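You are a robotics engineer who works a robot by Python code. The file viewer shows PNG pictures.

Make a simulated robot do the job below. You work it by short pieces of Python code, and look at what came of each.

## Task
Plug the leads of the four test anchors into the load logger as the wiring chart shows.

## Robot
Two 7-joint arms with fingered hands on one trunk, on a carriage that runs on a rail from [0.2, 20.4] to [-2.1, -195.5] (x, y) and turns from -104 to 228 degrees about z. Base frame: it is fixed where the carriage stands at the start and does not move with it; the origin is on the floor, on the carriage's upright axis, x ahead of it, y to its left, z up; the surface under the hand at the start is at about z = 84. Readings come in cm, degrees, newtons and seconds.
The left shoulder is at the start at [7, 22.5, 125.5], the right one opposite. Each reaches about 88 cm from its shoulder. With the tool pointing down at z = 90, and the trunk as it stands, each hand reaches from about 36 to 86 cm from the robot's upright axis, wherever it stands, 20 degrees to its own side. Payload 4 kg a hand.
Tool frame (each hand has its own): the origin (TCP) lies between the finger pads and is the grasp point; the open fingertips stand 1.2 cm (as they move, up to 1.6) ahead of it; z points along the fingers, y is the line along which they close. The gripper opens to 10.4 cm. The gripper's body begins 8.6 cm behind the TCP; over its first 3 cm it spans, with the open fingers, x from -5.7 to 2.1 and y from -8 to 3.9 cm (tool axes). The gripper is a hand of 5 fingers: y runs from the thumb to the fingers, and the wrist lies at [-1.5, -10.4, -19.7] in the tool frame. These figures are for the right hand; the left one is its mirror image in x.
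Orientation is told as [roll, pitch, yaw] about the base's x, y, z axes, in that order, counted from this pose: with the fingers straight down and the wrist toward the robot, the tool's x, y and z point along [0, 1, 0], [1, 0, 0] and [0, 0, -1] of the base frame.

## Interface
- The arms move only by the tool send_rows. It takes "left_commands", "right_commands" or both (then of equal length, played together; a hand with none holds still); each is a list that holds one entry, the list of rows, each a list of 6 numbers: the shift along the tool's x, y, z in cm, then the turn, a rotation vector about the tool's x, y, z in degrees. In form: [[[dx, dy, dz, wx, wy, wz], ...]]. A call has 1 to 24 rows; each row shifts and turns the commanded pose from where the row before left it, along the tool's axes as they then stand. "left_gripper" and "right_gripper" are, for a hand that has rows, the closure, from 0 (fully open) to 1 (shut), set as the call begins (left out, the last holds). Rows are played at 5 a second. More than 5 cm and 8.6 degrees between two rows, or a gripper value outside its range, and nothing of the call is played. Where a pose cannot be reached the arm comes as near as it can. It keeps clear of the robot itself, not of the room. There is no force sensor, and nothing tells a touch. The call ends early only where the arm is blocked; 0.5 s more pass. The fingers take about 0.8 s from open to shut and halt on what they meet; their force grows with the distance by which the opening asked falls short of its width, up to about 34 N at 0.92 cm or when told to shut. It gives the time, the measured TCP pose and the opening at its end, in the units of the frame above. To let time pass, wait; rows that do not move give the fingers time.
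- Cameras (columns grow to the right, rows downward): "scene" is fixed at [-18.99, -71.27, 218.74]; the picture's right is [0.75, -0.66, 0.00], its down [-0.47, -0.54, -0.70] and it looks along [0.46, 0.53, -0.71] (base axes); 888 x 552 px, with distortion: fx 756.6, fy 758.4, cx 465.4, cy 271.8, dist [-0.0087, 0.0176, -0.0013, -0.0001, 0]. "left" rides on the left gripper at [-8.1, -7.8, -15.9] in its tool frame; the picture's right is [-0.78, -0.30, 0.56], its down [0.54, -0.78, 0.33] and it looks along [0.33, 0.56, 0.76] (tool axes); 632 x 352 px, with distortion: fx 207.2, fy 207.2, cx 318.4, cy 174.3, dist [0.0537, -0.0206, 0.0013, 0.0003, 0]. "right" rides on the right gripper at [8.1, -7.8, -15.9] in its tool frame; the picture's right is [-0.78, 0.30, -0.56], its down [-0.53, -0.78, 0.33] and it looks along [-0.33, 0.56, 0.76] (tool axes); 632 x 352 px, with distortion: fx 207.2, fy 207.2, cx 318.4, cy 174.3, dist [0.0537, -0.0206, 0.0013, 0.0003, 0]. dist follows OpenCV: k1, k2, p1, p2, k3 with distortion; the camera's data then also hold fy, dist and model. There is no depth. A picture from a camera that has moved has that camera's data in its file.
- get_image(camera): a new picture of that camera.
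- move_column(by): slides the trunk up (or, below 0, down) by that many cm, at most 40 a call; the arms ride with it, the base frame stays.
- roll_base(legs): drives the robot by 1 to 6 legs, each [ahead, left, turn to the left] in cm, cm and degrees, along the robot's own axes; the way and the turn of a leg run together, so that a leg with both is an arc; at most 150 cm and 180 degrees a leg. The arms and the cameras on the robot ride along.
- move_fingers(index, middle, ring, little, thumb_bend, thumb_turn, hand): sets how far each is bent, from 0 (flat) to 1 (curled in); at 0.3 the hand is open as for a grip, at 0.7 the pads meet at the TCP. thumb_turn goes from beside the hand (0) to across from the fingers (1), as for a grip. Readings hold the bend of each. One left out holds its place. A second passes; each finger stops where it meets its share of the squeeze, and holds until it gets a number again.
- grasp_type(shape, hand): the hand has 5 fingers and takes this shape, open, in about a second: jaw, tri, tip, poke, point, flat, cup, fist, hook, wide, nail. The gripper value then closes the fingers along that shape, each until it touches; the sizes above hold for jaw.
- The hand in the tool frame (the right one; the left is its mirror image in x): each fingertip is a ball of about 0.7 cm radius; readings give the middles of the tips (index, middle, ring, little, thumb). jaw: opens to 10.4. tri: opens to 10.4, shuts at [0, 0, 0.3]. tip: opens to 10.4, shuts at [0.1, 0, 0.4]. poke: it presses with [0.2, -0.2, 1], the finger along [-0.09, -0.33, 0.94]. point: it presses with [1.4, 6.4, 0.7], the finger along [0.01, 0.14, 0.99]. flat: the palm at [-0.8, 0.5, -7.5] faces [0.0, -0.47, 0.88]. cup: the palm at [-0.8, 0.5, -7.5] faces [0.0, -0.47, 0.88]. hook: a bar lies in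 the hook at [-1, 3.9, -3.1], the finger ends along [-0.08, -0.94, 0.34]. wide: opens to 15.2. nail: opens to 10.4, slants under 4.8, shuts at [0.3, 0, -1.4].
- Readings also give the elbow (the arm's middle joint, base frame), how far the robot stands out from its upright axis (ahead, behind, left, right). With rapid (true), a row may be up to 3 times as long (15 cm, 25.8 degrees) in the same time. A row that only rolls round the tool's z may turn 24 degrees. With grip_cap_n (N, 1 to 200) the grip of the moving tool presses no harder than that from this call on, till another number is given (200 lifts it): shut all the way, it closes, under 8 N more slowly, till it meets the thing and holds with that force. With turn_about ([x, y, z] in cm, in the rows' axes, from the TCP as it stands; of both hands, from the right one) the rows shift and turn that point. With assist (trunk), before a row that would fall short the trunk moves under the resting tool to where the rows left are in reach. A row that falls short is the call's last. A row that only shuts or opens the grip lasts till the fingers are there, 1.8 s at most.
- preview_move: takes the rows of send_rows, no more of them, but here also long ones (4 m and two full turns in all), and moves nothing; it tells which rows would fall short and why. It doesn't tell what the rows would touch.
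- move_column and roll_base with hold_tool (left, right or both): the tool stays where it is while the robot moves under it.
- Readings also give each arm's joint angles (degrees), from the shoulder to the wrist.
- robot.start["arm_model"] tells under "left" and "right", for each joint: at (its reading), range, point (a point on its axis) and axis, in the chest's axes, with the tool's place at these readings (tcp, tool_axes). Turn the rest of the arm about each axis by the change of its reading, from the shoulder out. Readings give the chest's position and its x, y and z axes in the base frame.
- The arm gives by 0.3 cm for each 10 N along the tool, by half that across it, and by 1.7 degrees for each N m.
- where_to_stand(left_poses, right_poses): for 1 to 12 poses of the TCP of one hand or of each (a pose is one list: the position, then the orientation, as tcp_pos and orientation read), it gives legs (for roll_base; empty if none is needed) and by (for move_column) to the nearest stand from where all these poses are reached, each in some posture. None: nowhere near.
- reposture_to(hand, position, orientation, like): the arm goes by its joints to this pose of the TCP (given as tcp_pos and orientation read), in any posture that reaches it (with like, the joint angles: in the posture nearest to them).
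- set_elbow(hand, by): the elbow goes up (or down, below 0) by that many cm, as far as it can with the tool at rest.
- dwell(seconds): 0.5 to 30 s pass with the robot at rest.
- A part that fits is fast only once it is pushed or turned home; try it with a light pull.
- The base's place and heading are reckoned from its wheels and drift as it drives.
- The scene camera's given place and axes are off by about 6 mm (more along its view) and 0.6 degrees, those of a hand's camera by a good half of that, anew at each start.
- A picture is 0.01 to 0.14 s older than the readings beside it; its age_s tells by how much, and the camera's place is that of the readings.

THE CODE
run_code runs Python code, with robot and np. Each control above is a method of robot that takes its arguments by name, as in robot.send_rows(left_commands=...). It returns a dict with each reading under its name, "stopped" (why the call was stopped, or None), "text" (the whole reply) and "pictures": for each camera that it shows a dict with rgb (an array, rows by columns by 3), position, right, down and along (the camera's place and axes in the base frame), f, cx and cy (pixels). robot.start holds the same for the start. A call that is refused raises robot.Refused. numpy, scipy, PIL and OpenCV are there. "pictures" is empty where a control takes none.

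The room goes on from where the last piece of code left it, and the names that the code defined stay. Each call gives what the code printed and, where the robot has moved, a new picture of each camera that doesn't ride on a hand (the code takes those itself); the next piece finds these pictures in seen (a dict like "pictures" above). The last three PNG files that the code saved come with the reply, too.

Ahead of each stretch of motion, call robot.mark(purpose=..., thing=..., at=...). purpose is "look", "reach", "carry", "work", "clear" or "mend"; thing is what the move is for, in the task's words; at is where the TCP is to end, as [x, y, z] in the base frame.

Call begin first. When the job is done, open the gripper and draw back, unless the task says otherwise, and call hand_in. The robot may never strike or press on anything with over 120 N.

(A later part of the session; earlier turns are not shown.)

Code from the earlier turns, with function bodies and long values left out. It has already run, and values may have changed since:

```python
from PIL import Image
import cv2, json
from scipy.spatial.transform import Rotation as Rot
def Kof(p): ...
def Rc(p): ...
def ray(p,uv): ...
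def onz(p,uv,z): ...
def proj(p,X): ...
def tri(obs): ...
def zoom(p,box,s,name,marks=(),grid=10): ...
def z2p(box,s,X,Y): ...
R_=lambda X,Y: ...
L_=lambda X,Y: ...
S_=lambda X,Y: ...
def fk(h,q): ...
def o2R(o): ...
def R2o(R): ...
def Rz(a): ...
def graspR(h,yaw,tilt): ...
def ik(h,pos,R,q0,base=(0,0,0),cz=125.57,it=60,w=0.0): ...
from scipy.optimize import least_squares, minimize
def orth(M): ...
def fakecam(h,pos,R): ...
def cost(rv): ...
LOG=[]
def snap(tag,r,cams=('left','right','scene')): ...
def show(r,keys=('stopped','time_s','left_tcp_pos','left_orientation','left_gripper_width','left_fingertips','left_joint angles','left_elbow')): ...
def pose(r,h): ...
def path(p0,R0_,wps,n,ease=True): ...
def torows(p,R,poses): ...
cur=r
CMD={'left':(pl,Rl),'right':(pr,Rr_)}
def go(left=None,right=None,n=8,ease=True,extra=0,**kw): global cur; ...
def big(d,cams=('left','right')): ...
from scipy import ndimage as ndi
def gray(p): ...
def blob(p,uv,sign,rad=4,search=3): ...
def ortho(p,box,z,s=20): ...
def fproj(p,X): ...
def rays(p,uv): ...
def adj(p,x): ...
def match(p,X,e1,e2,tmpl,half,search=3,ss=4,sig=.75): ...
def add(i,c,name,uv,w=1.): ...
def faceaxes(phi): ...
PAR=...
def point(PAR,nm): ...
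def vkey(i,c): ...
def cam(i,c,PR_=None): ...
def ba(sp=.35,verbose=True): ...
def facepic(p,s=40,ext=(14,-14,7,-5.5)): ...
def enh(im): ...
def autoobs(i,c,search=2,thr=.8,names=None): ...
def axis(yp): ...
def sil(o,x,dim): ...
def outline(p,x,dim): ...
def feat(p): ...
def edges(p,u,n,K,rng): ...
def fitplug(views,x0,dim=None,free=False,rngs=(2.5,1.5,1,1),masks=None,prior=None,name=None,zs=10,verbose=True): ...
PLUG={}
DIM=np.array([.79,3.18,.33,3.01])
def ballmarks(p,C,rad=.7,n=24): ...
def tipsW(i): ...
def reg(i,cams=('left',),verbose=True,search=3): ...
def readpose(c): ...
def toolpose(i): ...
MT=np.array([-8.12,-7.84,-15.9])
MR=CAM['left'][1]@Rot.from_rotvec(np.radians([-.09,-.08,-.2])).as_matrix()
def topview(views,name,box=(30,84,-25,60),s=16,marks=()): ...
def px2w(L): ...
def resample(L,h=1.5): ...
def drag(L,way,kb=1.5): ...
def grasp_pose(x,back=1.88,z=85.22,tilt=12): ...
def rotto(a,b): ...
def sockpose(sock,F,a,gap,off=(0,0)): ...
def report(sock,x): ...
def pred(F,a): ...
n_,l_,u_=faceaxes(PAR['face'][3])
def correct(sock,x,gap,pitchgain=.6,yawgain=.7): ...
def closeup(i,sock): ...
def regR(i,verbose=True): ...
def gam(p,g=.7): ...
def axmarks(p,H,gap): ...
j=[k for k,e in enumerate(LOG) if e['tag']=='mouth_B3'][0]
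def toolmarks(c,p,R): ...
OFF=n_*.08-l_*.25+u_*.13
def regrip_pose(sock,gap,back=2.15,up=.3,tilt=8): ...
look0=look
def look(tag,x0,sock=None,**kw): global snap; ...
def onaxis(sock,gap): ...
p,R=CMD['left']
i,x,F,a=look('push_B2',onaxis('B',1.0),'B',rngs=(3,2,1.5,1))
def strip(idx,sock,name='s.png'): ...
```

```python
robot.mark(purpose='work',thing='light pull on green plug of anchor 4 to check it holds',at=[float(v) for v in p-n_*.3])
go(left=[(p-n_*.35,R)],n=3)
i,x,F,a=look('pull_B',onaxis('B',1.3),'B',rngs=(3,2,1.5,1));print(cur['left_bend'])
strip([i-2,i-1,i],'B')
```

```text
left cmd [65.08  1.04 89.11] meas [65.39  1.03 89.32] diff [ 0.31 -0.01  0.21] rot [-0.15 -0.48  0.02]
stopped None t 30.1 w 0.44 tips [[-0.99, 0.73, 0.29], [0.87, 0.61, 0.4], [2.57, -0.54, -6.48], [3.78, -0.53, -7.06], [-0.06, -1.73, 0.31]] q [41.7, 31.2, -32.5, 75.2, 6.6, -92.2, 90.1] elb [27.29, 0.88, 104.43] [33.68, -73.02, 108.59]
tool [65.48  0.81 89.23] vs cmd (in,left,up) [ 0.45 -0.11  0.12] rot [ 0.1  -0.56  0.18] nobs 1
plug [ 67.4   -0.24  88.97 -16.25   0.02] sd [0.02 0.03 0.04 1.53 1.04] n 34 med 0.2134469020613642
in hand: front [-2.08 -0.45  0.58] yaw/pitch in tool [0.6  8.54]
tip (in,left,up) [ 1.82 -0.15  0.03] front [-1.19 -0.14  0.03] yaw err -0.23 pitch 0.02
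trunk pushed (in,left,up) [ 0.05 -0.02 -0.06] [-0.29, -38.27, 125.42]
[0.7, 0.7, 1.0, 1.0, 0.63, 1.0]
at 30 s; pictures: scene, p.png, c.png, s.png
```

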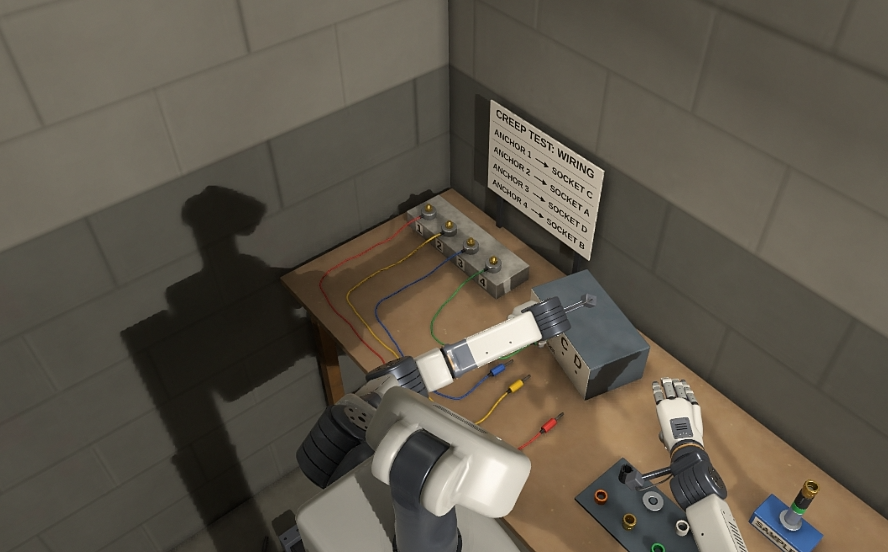

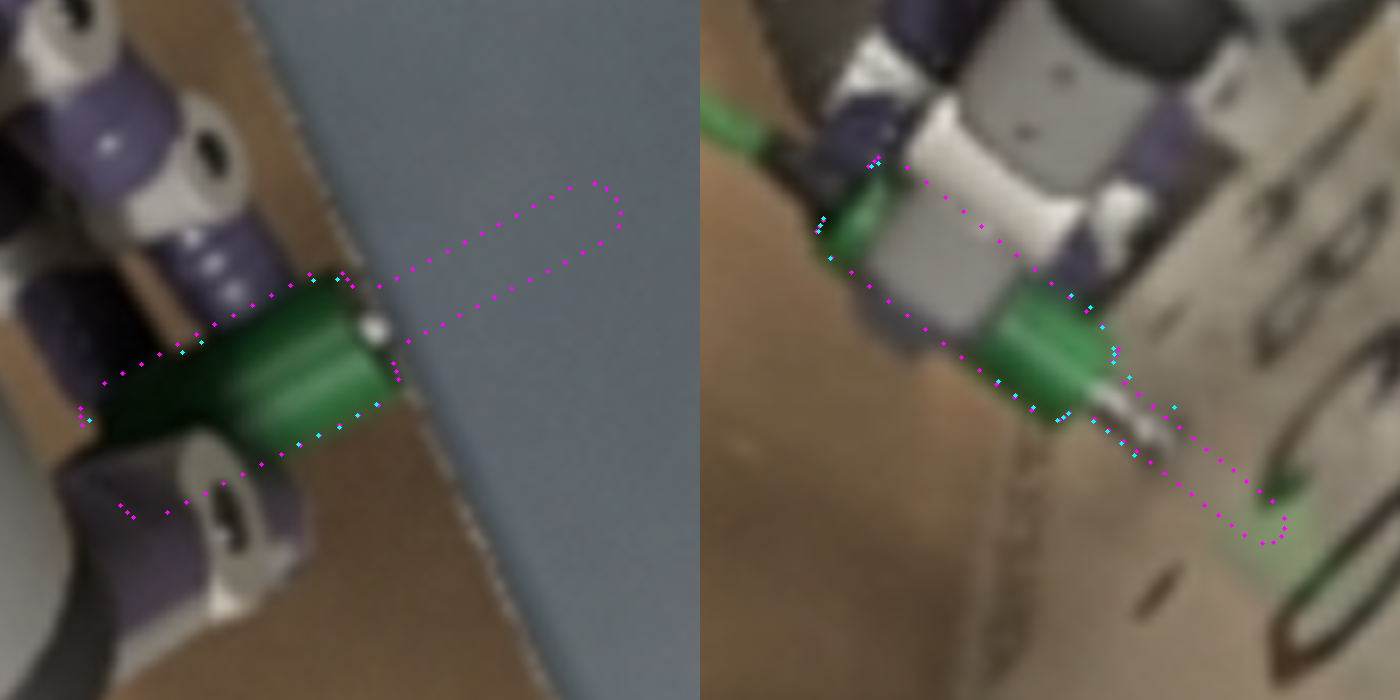

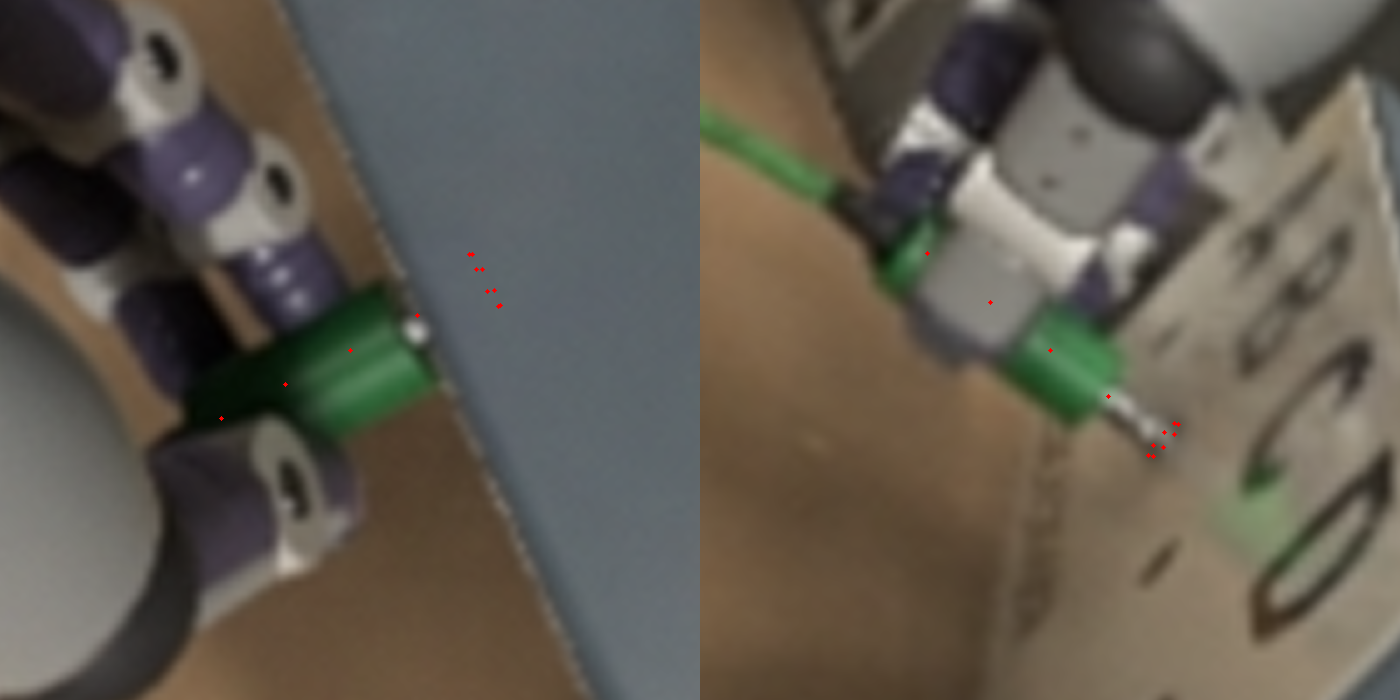

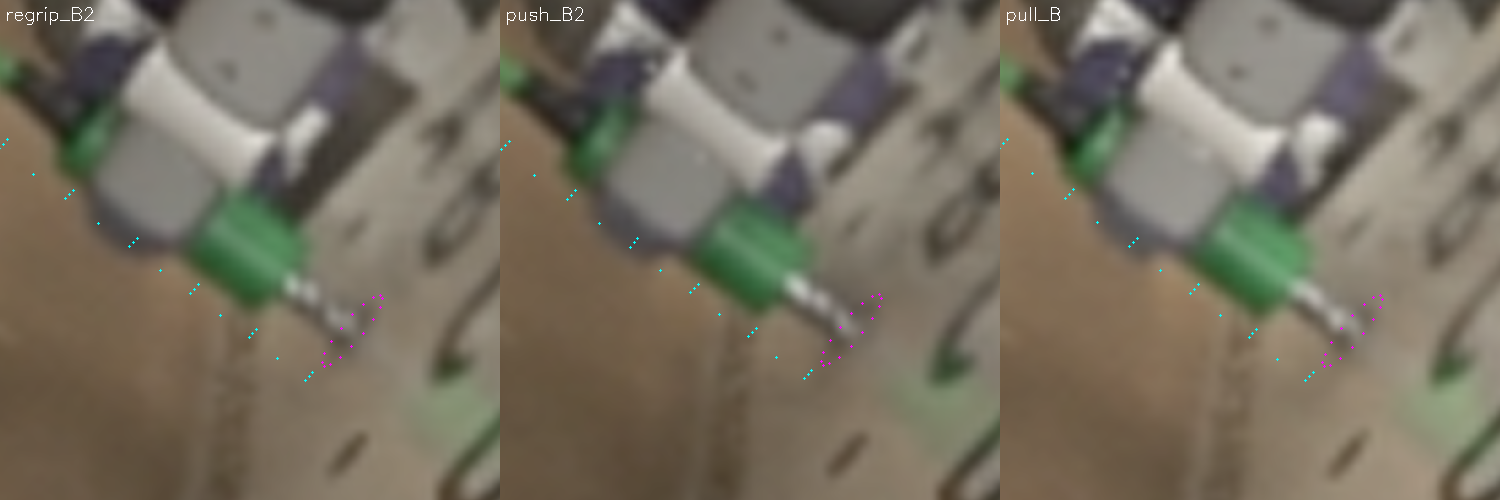

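```python
def grasp_pose(x,back=2.0,z=85.16,tilt=7):
    a=axis([x[3],0]);p=x[:3]-a*back+np.array([-a[1],a[0],0])*.25;p[2]=z;return p-OFF,graspR('left',x[3]-1,tilt)
robot.mark(purpose='clear',thing='green plug of anchor 4',at=[float(v) for v in p+u_*3])
go(left=[(p,R)],n=1,extra=1,left_gripper=0.70)
gp=grasp_pose(PLUG['y'])
robot.mark(purpose='reach',thing='yellow plug of anchor 2',at=[float(v) for v in gp[0]])
go(left=[(p+u_*2.4-n_*.4,R),((60.5,-1,92.5),graspR('left',-9,7)),((*(gp[0][:2]+[.2,0]),88.5),gp[1])],n=10)
d=snap('pre_yellow',cur);i=len(LOG)-1;regR(i);reg(i);print(toolpose(i)[0]-CMD['left'][0],OFF);big(d)
x=fitplug([cam(i,'left'),cam(i,'right')],PLUG['y'])
x=fitplug([cam(i,'left'),cam(i,'right')],onaxis('B',1.2),masks=[lambda u,K:(K==3)|((K==1)&(np.arange(len(K))%12>3))]*2,name='p.png');report('B',x)
```

```text
left cmd [65.42  0.95 89.11] meas [65.37  0.95 89.18] diff [-0.05  0.    0.07] rot [-0.03 -0.1   0.22]
stopped None t 31.0 w 3.1 tips [[-1.07, 2.17, 0.22], [0.94, 2.14, 0.41], [2.55, -0.82, -6.27], [3.75, -0.71, -6.71], [0.02, -2.75, 0.28]] q [41.9, 30.8, -32.7, 74.6, 6.6, -92.2, 89.9] elb [27.58, 0.66, 104.36] [33.64, -73.43, 108.89]
left cmd [55.01 -2.96 88.5 ] meas [55.03 -3.16 88.6 ] diff [ 0.02 -0.2   0.1 ] rot [ 0.   -0.   -0.13]
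stopped None t 33.4 w 3.22 tips [[-0.93, 2.24, 0.39], [0.79, 2.3, 0.38], [2.51, -0.72, -5.59], [3.67, -0.87, -6.22], [-0.02, -2.45, 0.25]] q [31.1, 30.7, -31.2, 93.9, 2.8, -114.7, 108.5] elb [23.39, 0.65, 100.76] [33.64, -73.43, 108.89]
right cam moved [-0.02 -0.01 -0.02] [ 0.   -0.05 -0.04] {'LA': 0.08, 'LB': 0.08, 'C': 0.25, 'LC': 0.05, 'D': 0.12, 'LD': 0.05, 's1': 0.29, 's2': 0.22, 's3': 0.48, 's4': 0.51, 's5': 0.12, 's6': 0.04, 's10': 0.69}
reg left [ 0.11  0.03 -0.    0.08  0.31 -0.03] {'A': 0.12, 'LA': 0.06, 'LB': 0.12, 'C': 0.22, 'LC': 0.07, 'D': 0.19, 'LD': 0.01, 's3': 0.2, 's4': 0.6, 's9': 0.43, 's10': 0.35}
right shift px [ 0.01 -0.  ] 13
scene shift px [-0.1  -0.08] 8
[ 0.08 -0.29  0.04] [ 0.01 -0.26  0.13]
plug [56.83 -3.5  84.76  3.16 -1.57] sd [0.01 0.01 0.01 0.27 0.42] n 116 med 0.1632858471531508
plug [ 67.45  -0.16  88.97 -16.67   0.75] sd [0.01 0.03 0.04 0.76 0.93] n 88 med 0.23973360312164327
tip (in,left,up) [ 1.84 -0.09  0.07] front [-1.17 -0.05  0.03] yaw err -0.65 pitch 0.75
at 33 s; pictures: scene, l.png, r.png, p.png
```

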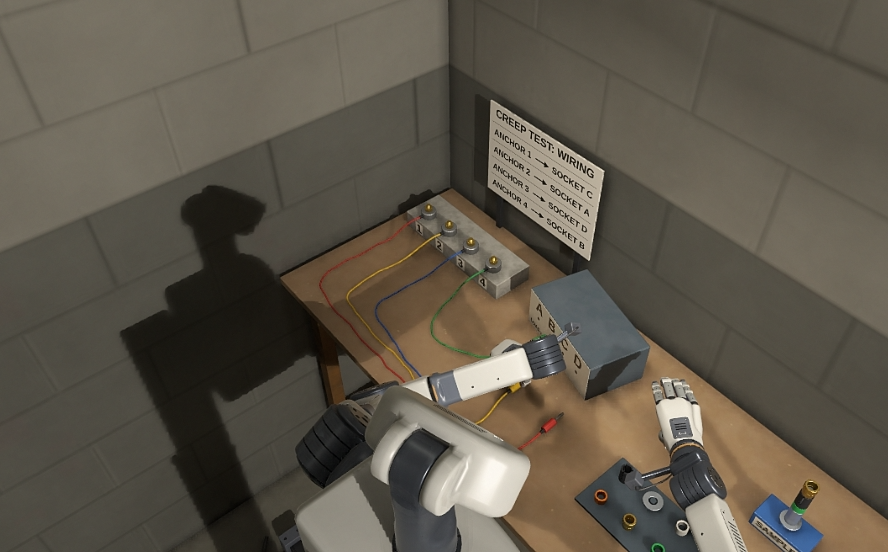

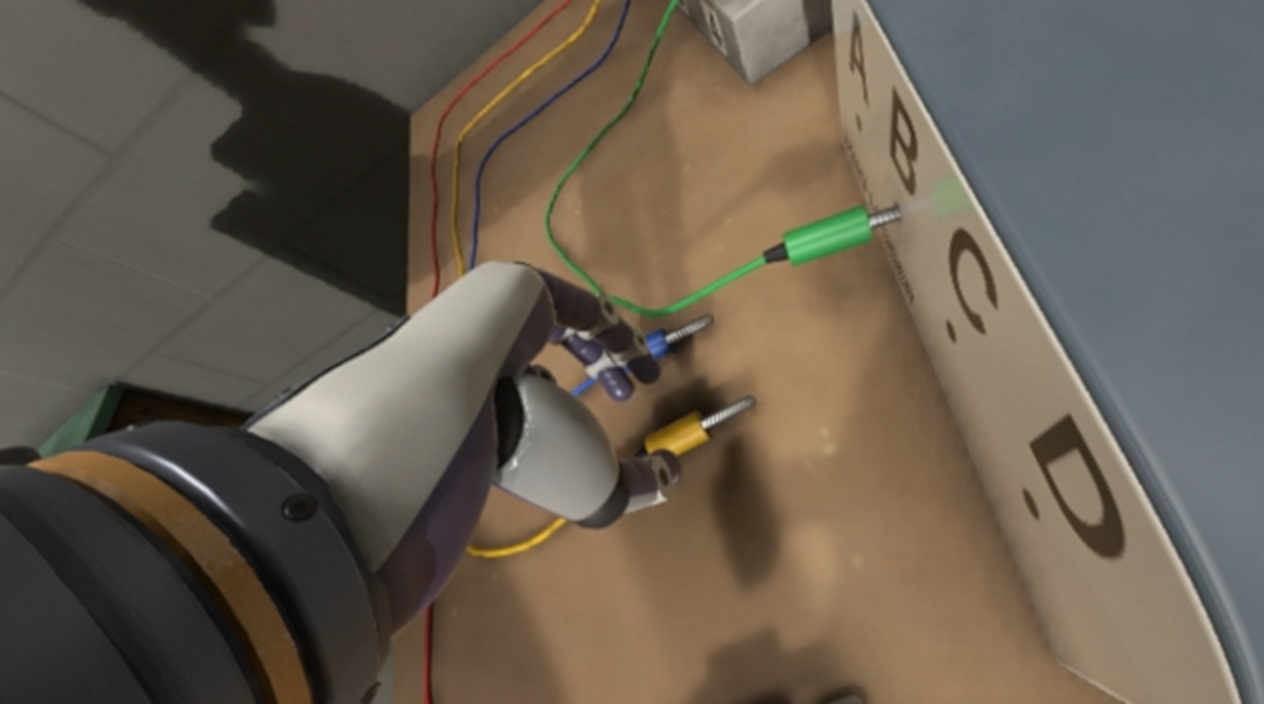

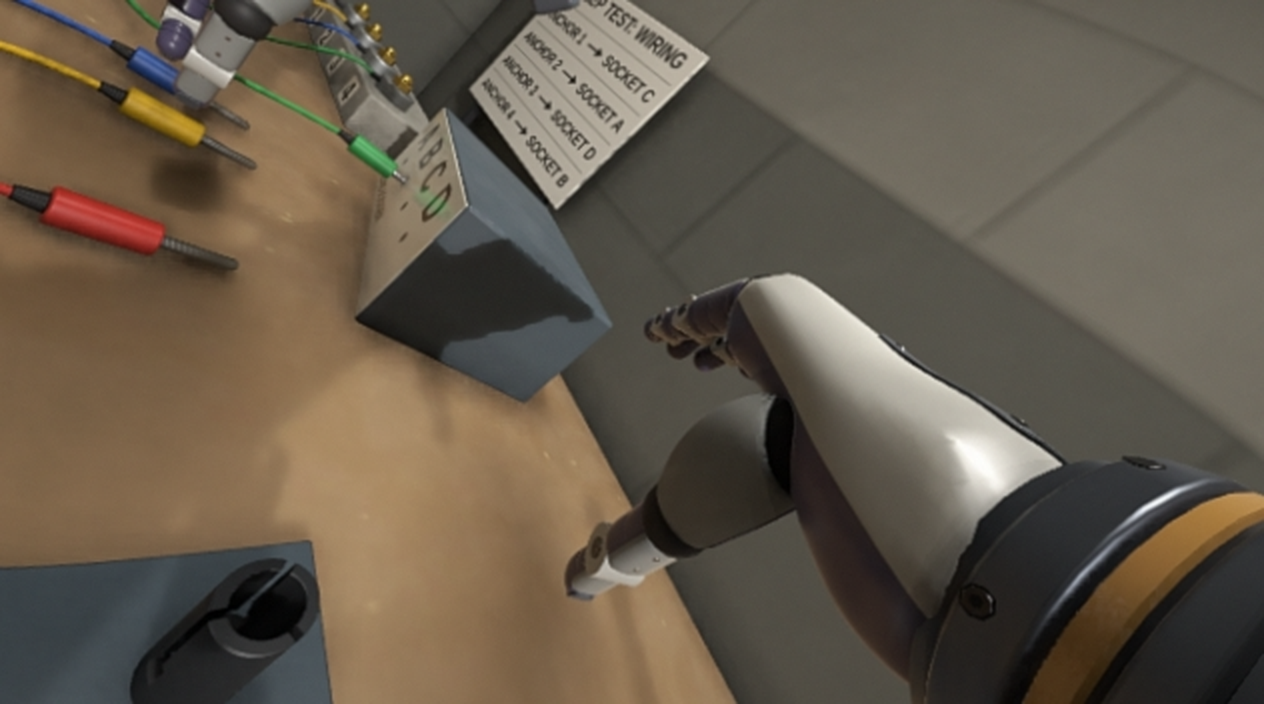

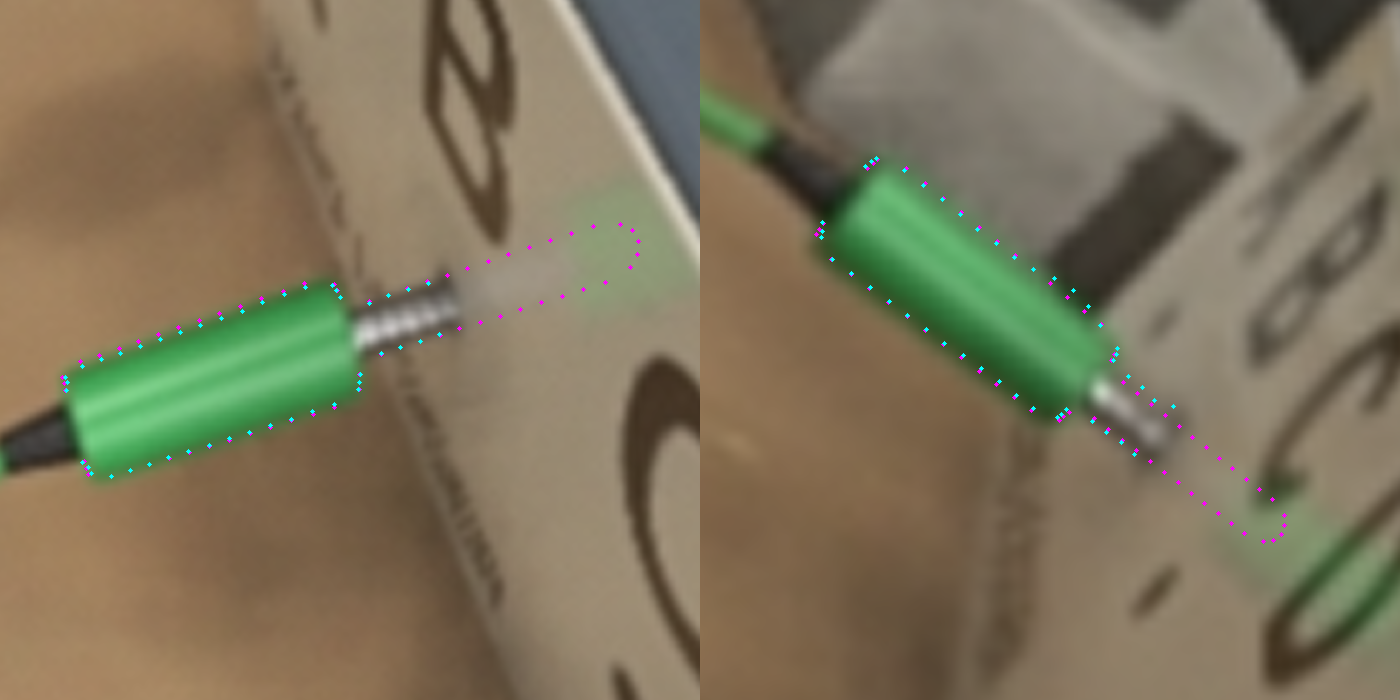

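```python
def colmask(p,k):
    I=p['rgb'].astype(float);r_,g_,b_=I[...,0],I[...,1],I[...,2];s=I.sum(2)+20
    return {'g':(g_-np.maximum(r_,b_))/s,'b':(b_-np.maximum(r_,g_))/s-.04,'y':(np.minimum(r_,g_*1.3)-b_)/s-.27,'r':(r_-np.maximum(g_,b_))/s-.17}[k]
def trace(i,k,uvs,other='right'):
    cl,cr=cam(i,'left'),cam(i,other);m=ndi.gaussian_filter(colmask(cr,k),.7);out=[]
    for uv in uvs:
        zs=np.arange(84,90,.05);X=np.array([onz(cl,uv,z) for z in zs]);q=fproj(cr,X);v=ndi.map_coordinates(m,[q[:,1],q[:,0]],order=1,cval=-1)
        out.append(X[v.argmax()]);print(uv,X[v.argmax()],round(v.max(),3),'if on bench',X[3])
    return out
trace(i,'g',[(380,130),(365,138),(350,146.5),(338,153),(327,156.5),(310,151.5),(290,136),(275,111),(285,85)])
topview([(i,'left')],'o.png',box=(32,76,-22,40),s=20)
```

```text
(380, 130) [63.24  1.07 88.7 ] 0.105 if on bench [63.83  4.42 84.15]
(365, 138) [61.73  1.36 88.4 ] 0.117 if on bench [61.89  4.51 84.15]
(350, 146.5) [60.05  1.68 88.  ] 0.122 if on bench [59.82  4.54 84.15]
(338, 153) [58.61  1.99 87.65] 0.147 if on bench [58.12  4.6  84.15]
(327, 156.5) [57.22  2.83 87.  ] -0.007 if on bench [56.63  5.   84.15]
(310, 151.5) [56.39  2.33 89.8 ] -0.009 if on bench [54.69  7.24 84.15]
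(290, 136) [52.49 12.16 84.  ] -1.0 if on bench [52.55 12.   84.15]
(275, 111) [51.22 19.45 84.  ] -1.0 if on bench [51.29 19.24 84.15]
(285, 85) [54.56 24.06 84.  ] -1.0 if on bench [54.6  23.81 84.15]
at 33 s; pictures: o.png
```

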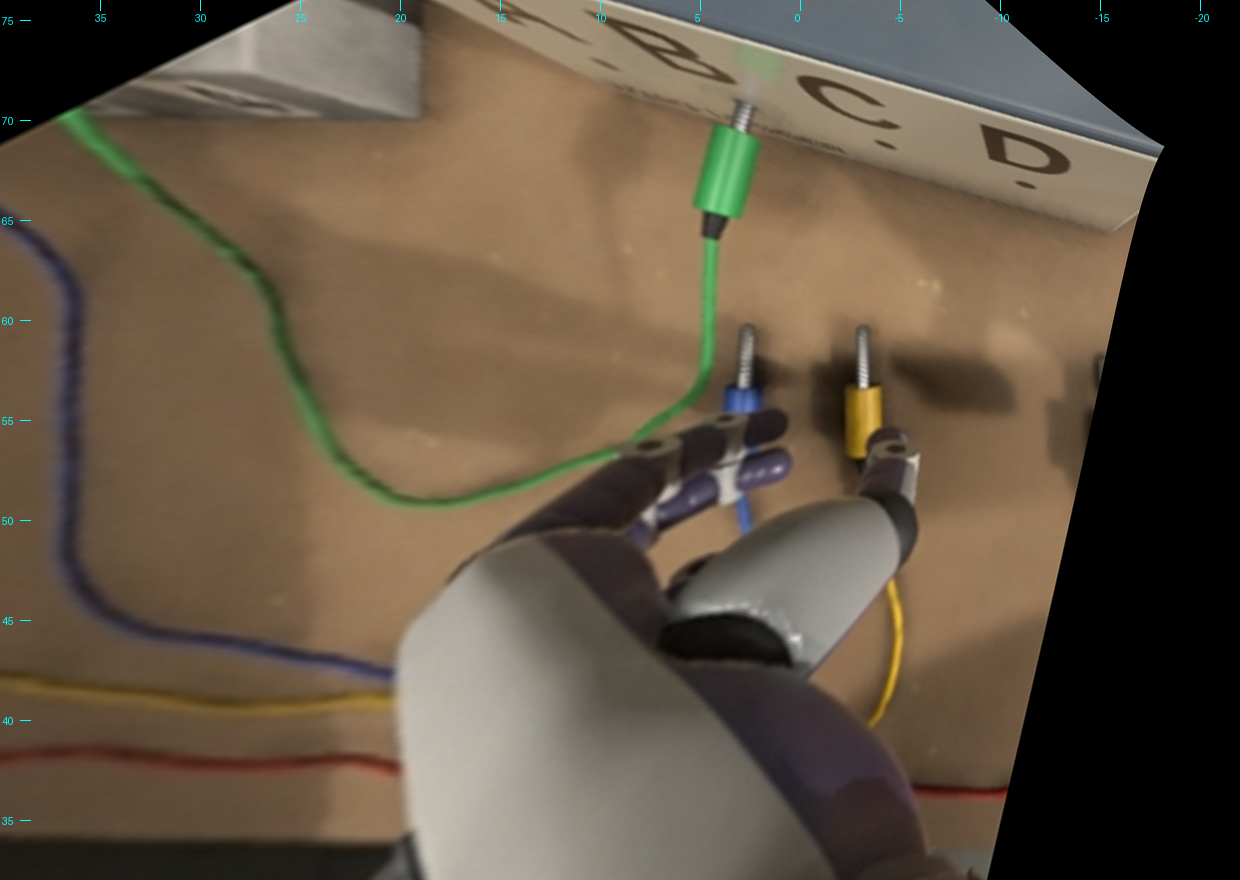

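```python
xy=np.array([56.82,-3.44,84.72,2.2,0]);gp=grasp_pose(xy,z=85.2)
go(left=[((*gp[0][:2],86.6),gp[1]),gp],n=5)
i,x,F,a=look('at_yellow',xy,v=True);print(tipsW(i))
if abs(F[1]+.25)<.3 and abs(F[0]+1.95)<.3:
    go(left=[CMD['left']],n=1,left_gripper=1.0,grip_cap_n=14)
    i,x,F,a=look('grip_yellow',x);print(tipsW(i),cur['left_bend'])
    def sockpose(sock,F,a,gap,tilt=7):
        R=graspR('left',PAR['face'][3],tilt);R=rotto(R@a,n_)@R
        return point(PAR,sock)-n_*(gap+DIM[3])-R@F-OFF,R
    p,R=CMD['left'];sp=sockpose('A',F,a,3.0)
    WP=[(p+[-.2,0,2],R),((53.8,-.5,91.5),graspR('left',-4,9)),((56.5,6.5,92.7),graspR('left',-12,9)),(sp[0]-n_*1.8+u_*.5,sp[1]),sp]
    print(robot.preview_move(left_commands=[torows(p,R,path(p,R,WP,16))])['text'])
```

```text
left cmd [54.8  -3.   85.07] meas [54.64 -3.14 85.31] diff [-0.16 -0.14  0.24] rot [-0.   0.   0.2]
stopped None t 34.7 w 3.22 tips [[-0.93, 2.24, 0.39], [0.85, 2.22, 0.35], [2.51, -0.72, -5.59], [3.67, -0.87, -6.22], [-0.02, -2.45, 0.25]] q [28.8, 29.4, -31.5, 90.7, 1.2, -111.1, 110.6] elb [22.47, 0.14, 99.89] [33.64, -73.43, 108.89]
reg left [ 0.07  0.06 -0.05 -0.16  0.37 -0.01] {'A': 0.08, 'LB': 0.09, 'C': 0.22, 'LC': 0.07, 'D': 0.07, 's3': 0.32, 's4': 0.98, 's9': 0.13, 's10': 0.23}
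right shift px [ 0.01 -0.  ] 12
scene shift px [-0.06 -0.1 ] 8
tool [54.88 -3.26 85.28] vs cmd (in,left,up) [ 0.14 -0.22  0.21] rot [-0.08 -0.27  0.11] nobs 9
plug [56.82 -3.5  84.76  3.84 -1.87] sd [0.01 0.01 0.02 0.33 0.49] n 101 med 0.18045628552986254
in hand: front [-1.86 -0.28  0.75] yaw/pitch in tool [2.57 9.1 ]
trunk pushed (in,left,up) [-0.02 -0.02 -0.02] [-0.37, -38.18, 125.53]
[[55.8  -1.   85.  ]
 [54.03 -1.06 84.81]
 [54.98 -5.71 85.04]]
left cmd [54.8  -3.   85.07] meas [54.63 -3.16 85.3 ] diff [-0.17 -0.16  0.23] rot [ 0.  -0.1  0. ]
stopped None t 36.0 w 1.06 tips [[-0.89, 0.99, 0.59], [0.9, 1.23, 0.41], [2.51, -0.72, -5.59], [3.66, -0.96, -6.23], [0.01, -1.63, 0.36]] q [28.8, 29.4, -31.5, 90.8, 1.2, -111.1, 110.6] elb [22.47, 0.14, 99.89] [33.64, -73.43, 108.89]
tool [54.85 -3.27 85.28] vs cmd (in,left,up) [ 0.11 -0.24  0.21] rot [-0.06 -0.21  0.06] nobs 9
plug [56.79 -3.68 84.74  0.08 -0.95] sd [0.01 0.01 0.02 0.37 0.49] n 93 med 0.16171487135016063
in hand: front [-1.85 -0.45  0.79] yaw/pitch in tool [-1.19  8.13]
trunk pushed (in,left,up) [-0.04 -0.04 -0.02] [-0.36, -38.2, 125.52]
[[55.78 -2.26 84.81]
 [53.98 -2.06 84.76]
 [54.92 -4.9  84.93]] [0.66, 0.66, 0.95, 0.97, 0.64, 1.0]
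every row is in reach
left fingertips at the last pose, as now bent (base frame): [[63.6, 8.5, 89.1], [62.0, 9.1, 88.9], [59.1, 7.9, 94.7], [57.9, 8.0, 95.1], [62.1, 6.2, 89.2]]
at 36 s; pictures: scene, p.png
```

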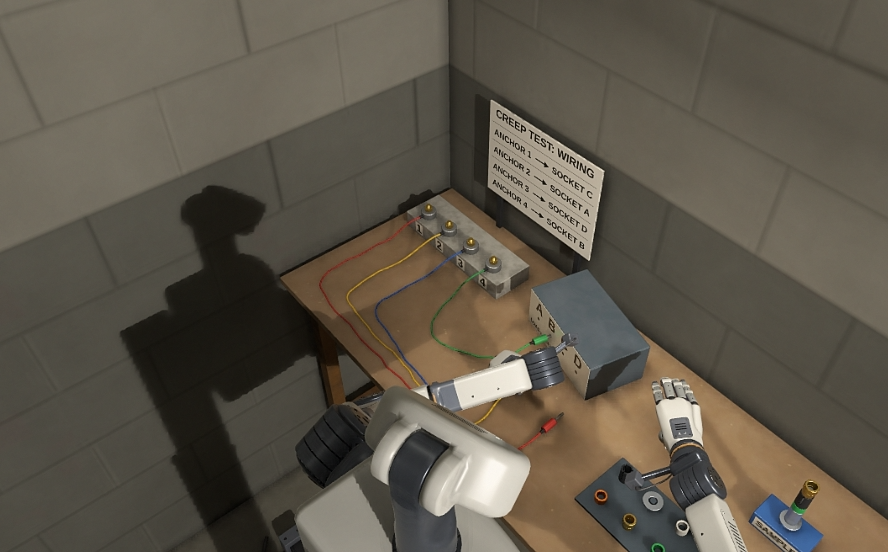

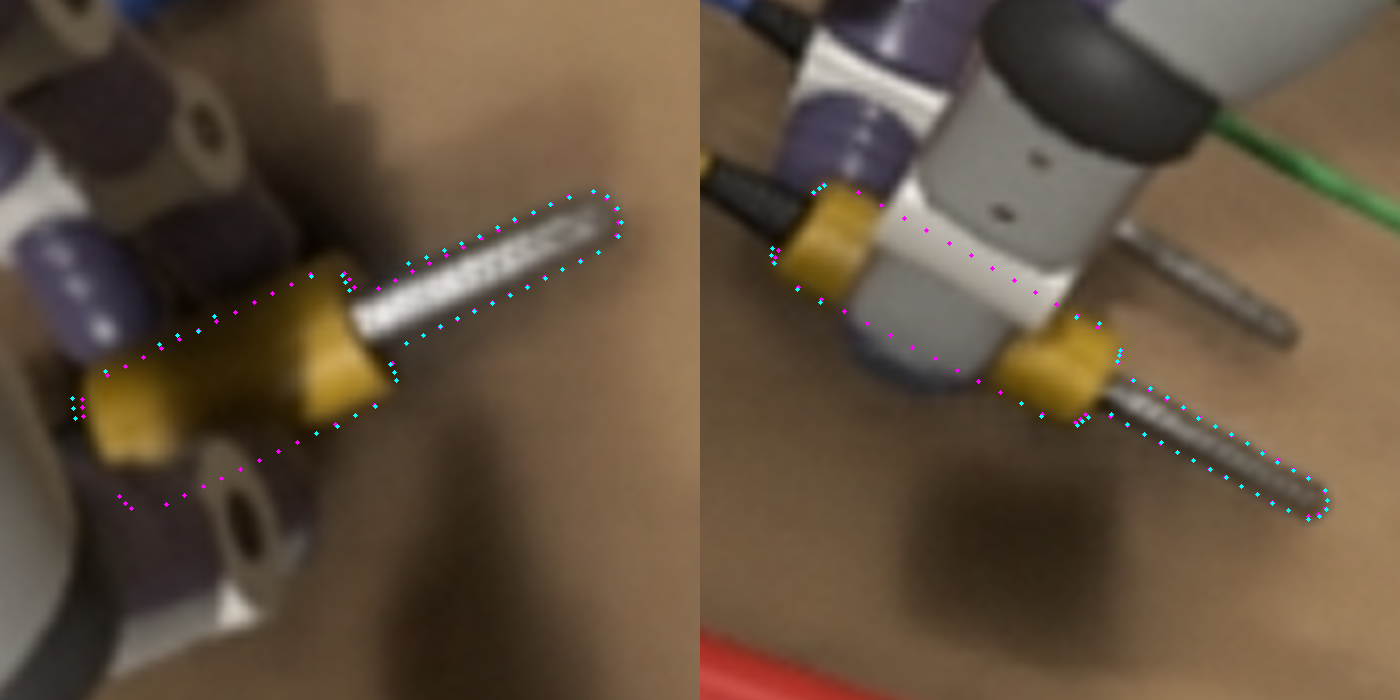

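```python
robot.mark(purpose='carry',thing='yellow plug of anchor 2 to socket A',at=[float(v) for v in sockpose('A',F,a,-1.8)[0]])
go(left=WP,n=16)
i,x,F,a=look('pre_A',pred(F,a),'A',v=True,rngs=(4,3,2,1.5,1));big(LOG[i],('left',));print(cur['left_bend'])
```

```text
left cmd [62.59  7.83 89.33] meas [62.2   7.76 89.36] diff [-0.39 -0.07  0.03] rot [-0.08  0.05 -0.06]
stopped None t 39.6 w 1.03 tips [[-1.0, 0.94, 0.44], [0.87, 1.09, 0.29], [2.51, -0.38, -6.65], [3.72, -0.44, -7.01], [0.01, -1.54, 0.26]] q [36.8, 38.4, -27.8, 78.0, 10.0, -90.0, 88.0] elb [24.17, 4.78, 104.8] [33.71, -73.23, 108.72]
reg left [ 0.01 -0.09  0.07  0.03  0.12 -0.02] {'A': 0.23, 'LA': 0.04, 'LB': 0.03, 's2': 0.18}
right shift px [ 0.01 -0.  ] 13
scene shift px [-0.15 -0.18] 8
tool [62.46  7.66 89.32] vs cmd (in,left,up) [-0.08 -0.21 -0.01] rot [-0.08 -0.1  -0.1 ] nobs 4
plug [ 64.3    6.73  88.79 -18.3   -1.32] sd [0.01 0.01 0.02 0.41 0.65] n 90 med 0.2299699649453838
in hand: front [-1.92 -0.42  0.82] yaw/pitch in tool [-3.4   9.55]
tip (in,left,up) [-3.09 -0.05 -0.22] front [-6.1   0.07 -0.15] yaw err -2.28 pitch -1.32
trunk pushed (in,left,up) [-0.   -0.02 -0.01] [-0.34, -38.39, 125.61]
[0.68, 0.67, 1.0, 1.0, 0.65, 1.0]
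at 40 s; pictures: scene, p.png, c.png, l.png
```

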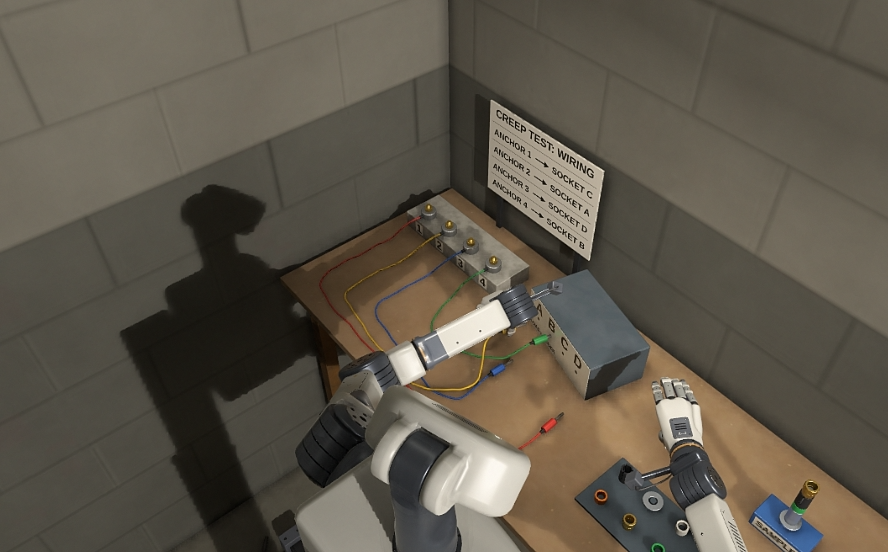

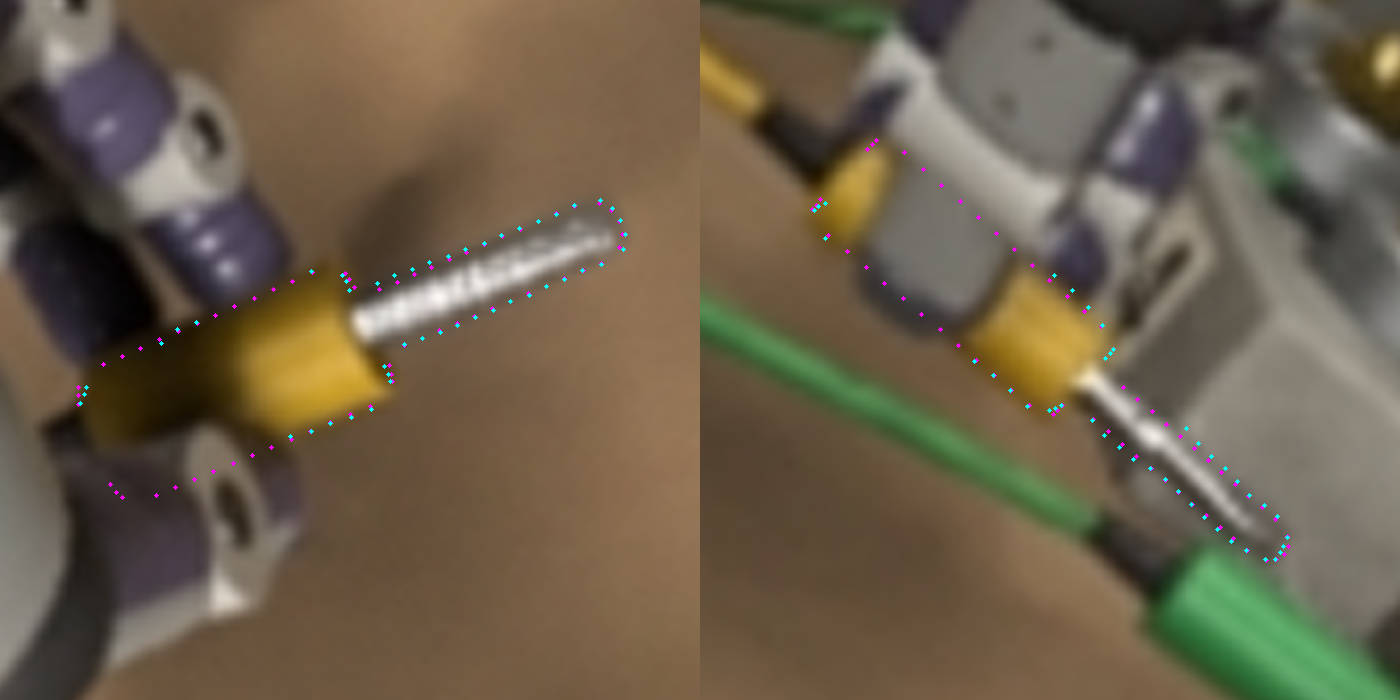

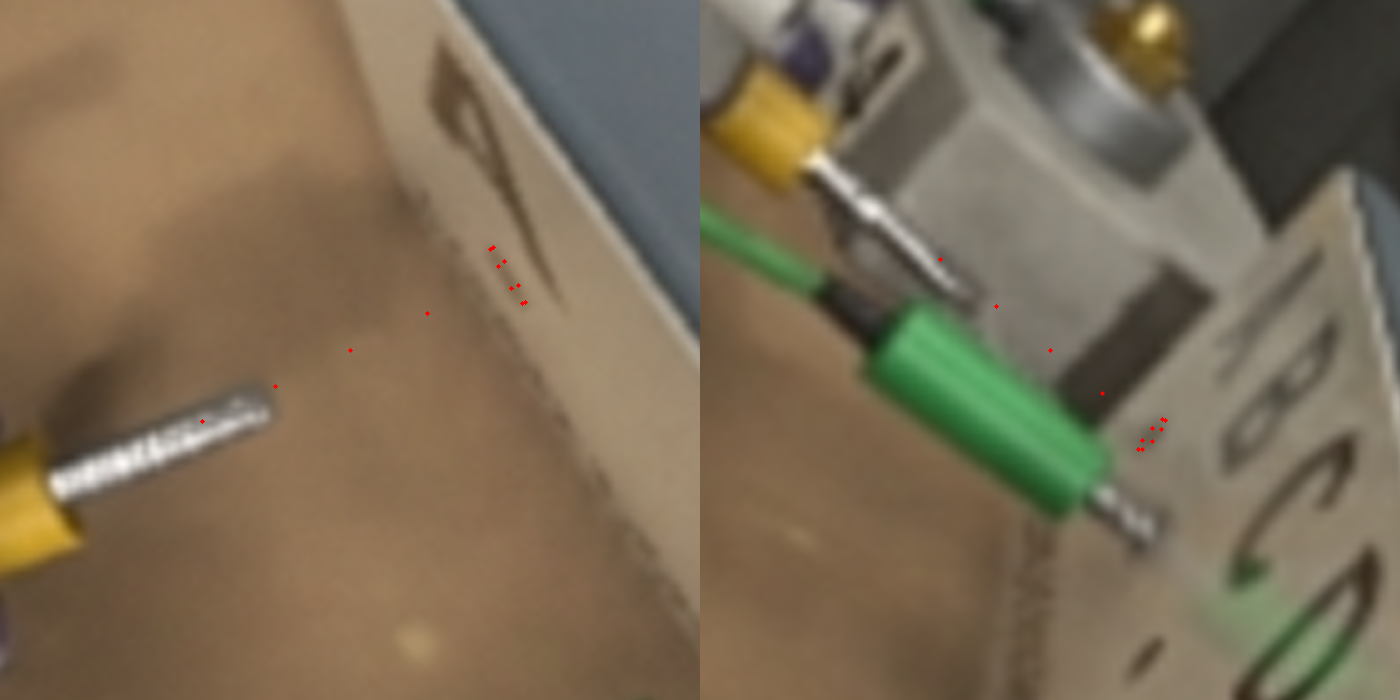

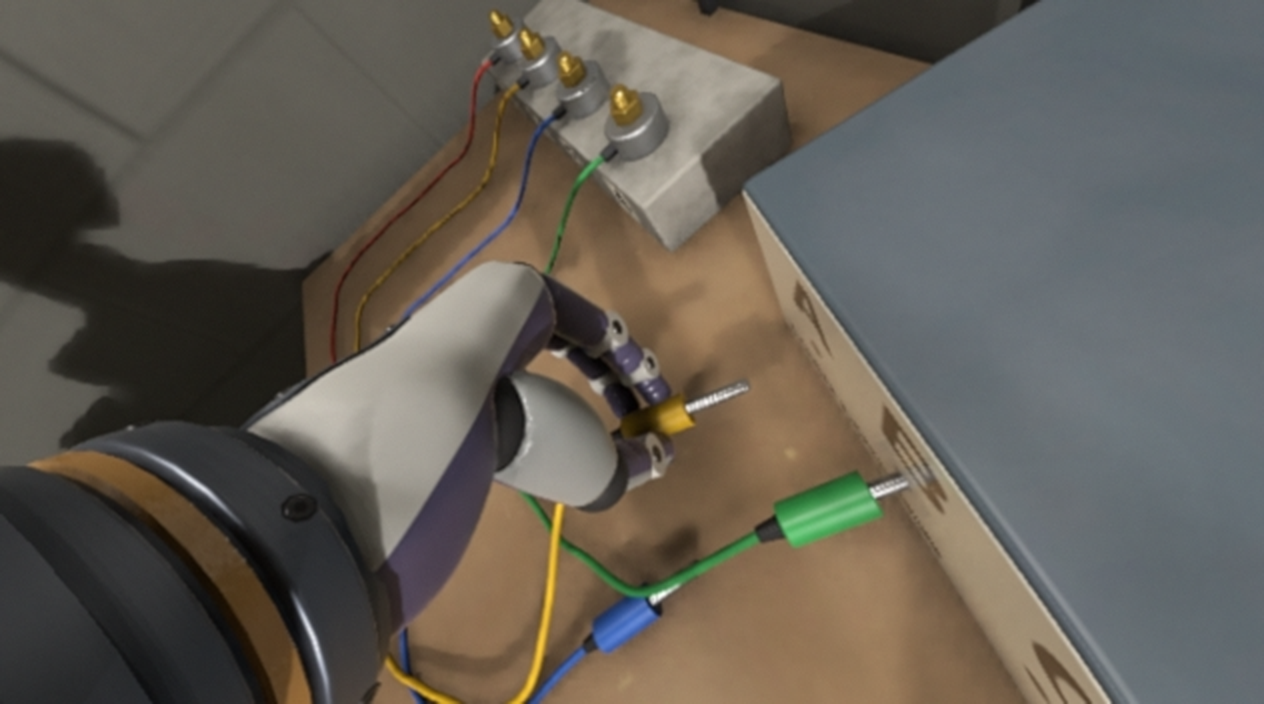

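```python
def reg(i,verbose=True,search=3):
    """left camera: reading, command (if in free air) and what it sees"""
    k=vkey(i,'left');base_=adj(LOG[i]['left'],PAR['left']);xp=None
    if PRIOR.get('on'):
        pt,Rt=CMD['left'][0]+PRIOR['dp'],PRIOR['dR']@CMD['left'][1];W=Rt@MR
        c=adj(dict(position=pt+Rt@MT,right=W[:,0],down=W[:,1],along=W[:,2]),PAR['left'])
        xp=np.r_[Rc(base_).T@(c['position']-base_['position']),np.degrees(Rot.from_matrix(orth(Rc(base_).T@Rc(c))).as_rotvec())]
    PAR[k]=np.zeros(6) if xp is None else xp.copy()
    for s_ in (search,1):
        ob=autoobs(i,'left',search=s_,thr=.78)
        X=np.array([point(PAR,o[2]) for o in ob]).reshape(-1,3);U=np.array([o[3] for o in ob]).reshape(-1,2);Wt=np.array([o[4] for o in ob])[:,None]
        s=least_squares(lambda x:np.r_[((fproj(adj(base_,x),X)-U)*Wt/.3).ravel(),x/([.1]*3+[.12]*3),[] if xp is None else (x-xp)/([.04]*3+[.08]*3)],PAR[k],loss='cauchy',f_scale=1.5);PAR[k]=s.x
    if verbose and ob: print('reg',PAR[k],{o[2]:round(float(e),2) for o,e in zip(ob,np.linalg.norm(fproj(cam(i,'left'),X)-U,axis=1))})
    LOG[i]['ob']=ob
PRIOR={}
def setprior():
    p,R=toolpose(len(LOG)-1);PRIOR.update(on=True,dp=p-CMD['left'][0],dR=R@CMD['left'][1].T)
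setprior()
robot.mark(purpose='work',thing='push yellow plug of anchor 2 into socket A',at=[float(v) for v in sockpose('A',F,a,-1.8)[0]])
t=correct('A',x,.6,.7,.8)
go(left=[(t[0]-n_*1.1,t[1]),t],n=4)
i,x,F,a=look('mouth_A',pred(F,a),'A',v=True,rngs=(4,3,2,1.5,1))
```

```text
left cmd [64.94  7.05 89.47] meas [64.76  7.   89.52] diff [-0.18 -0.05  0.05] rot [-0.09 -0.13  0.01]
stopped None t 40.7 w 1.03 tips [[-1.0, 0.94, 0.44], [0.87, 1.09, 0.29], [2.51, -0.38, -6.65], [3.72, -0.44, -7.01], [0.01, -1.54, 0.26]] q [40.7, 34.9, -28.6, 72.3, 7.9, -89.1, 88.9] elb [26.2, 2.85, 105.27] [33.71, -73.23, 108.72]
reg [ 0.36 -0.03  0.07  0.16 -0.03  0.12] {'s1': 0.66, 's2': 0.38}
tool [64.82  6.9  89.5 ] vs cmd (in,left,up) [-0.07 -0.17  0.03] rot [-0.06 -0.1  -0.07] nobs 2
plug [ 66.69   6.11  88.81 -14.55  -5.06] sd [0.01 0.01 0.02 0.45 0.5 ] n 82 med 0.26491907614094845
in hand: front [-1.87 -0.35  1.  ] yaw/pitch in tool [-1.5  14.22]
tip (in,left,up) [-0.63  0.21 -0.39] front [-3.63  0.13 -0.13] yaw err 1.47 pitch -5.06
trunk pushed (in,left,up) [-0.03  0.04  0.  ] [-0.35, -38.39, 125.61]
at 41 s; pictures: scene, p.png, c.png
```

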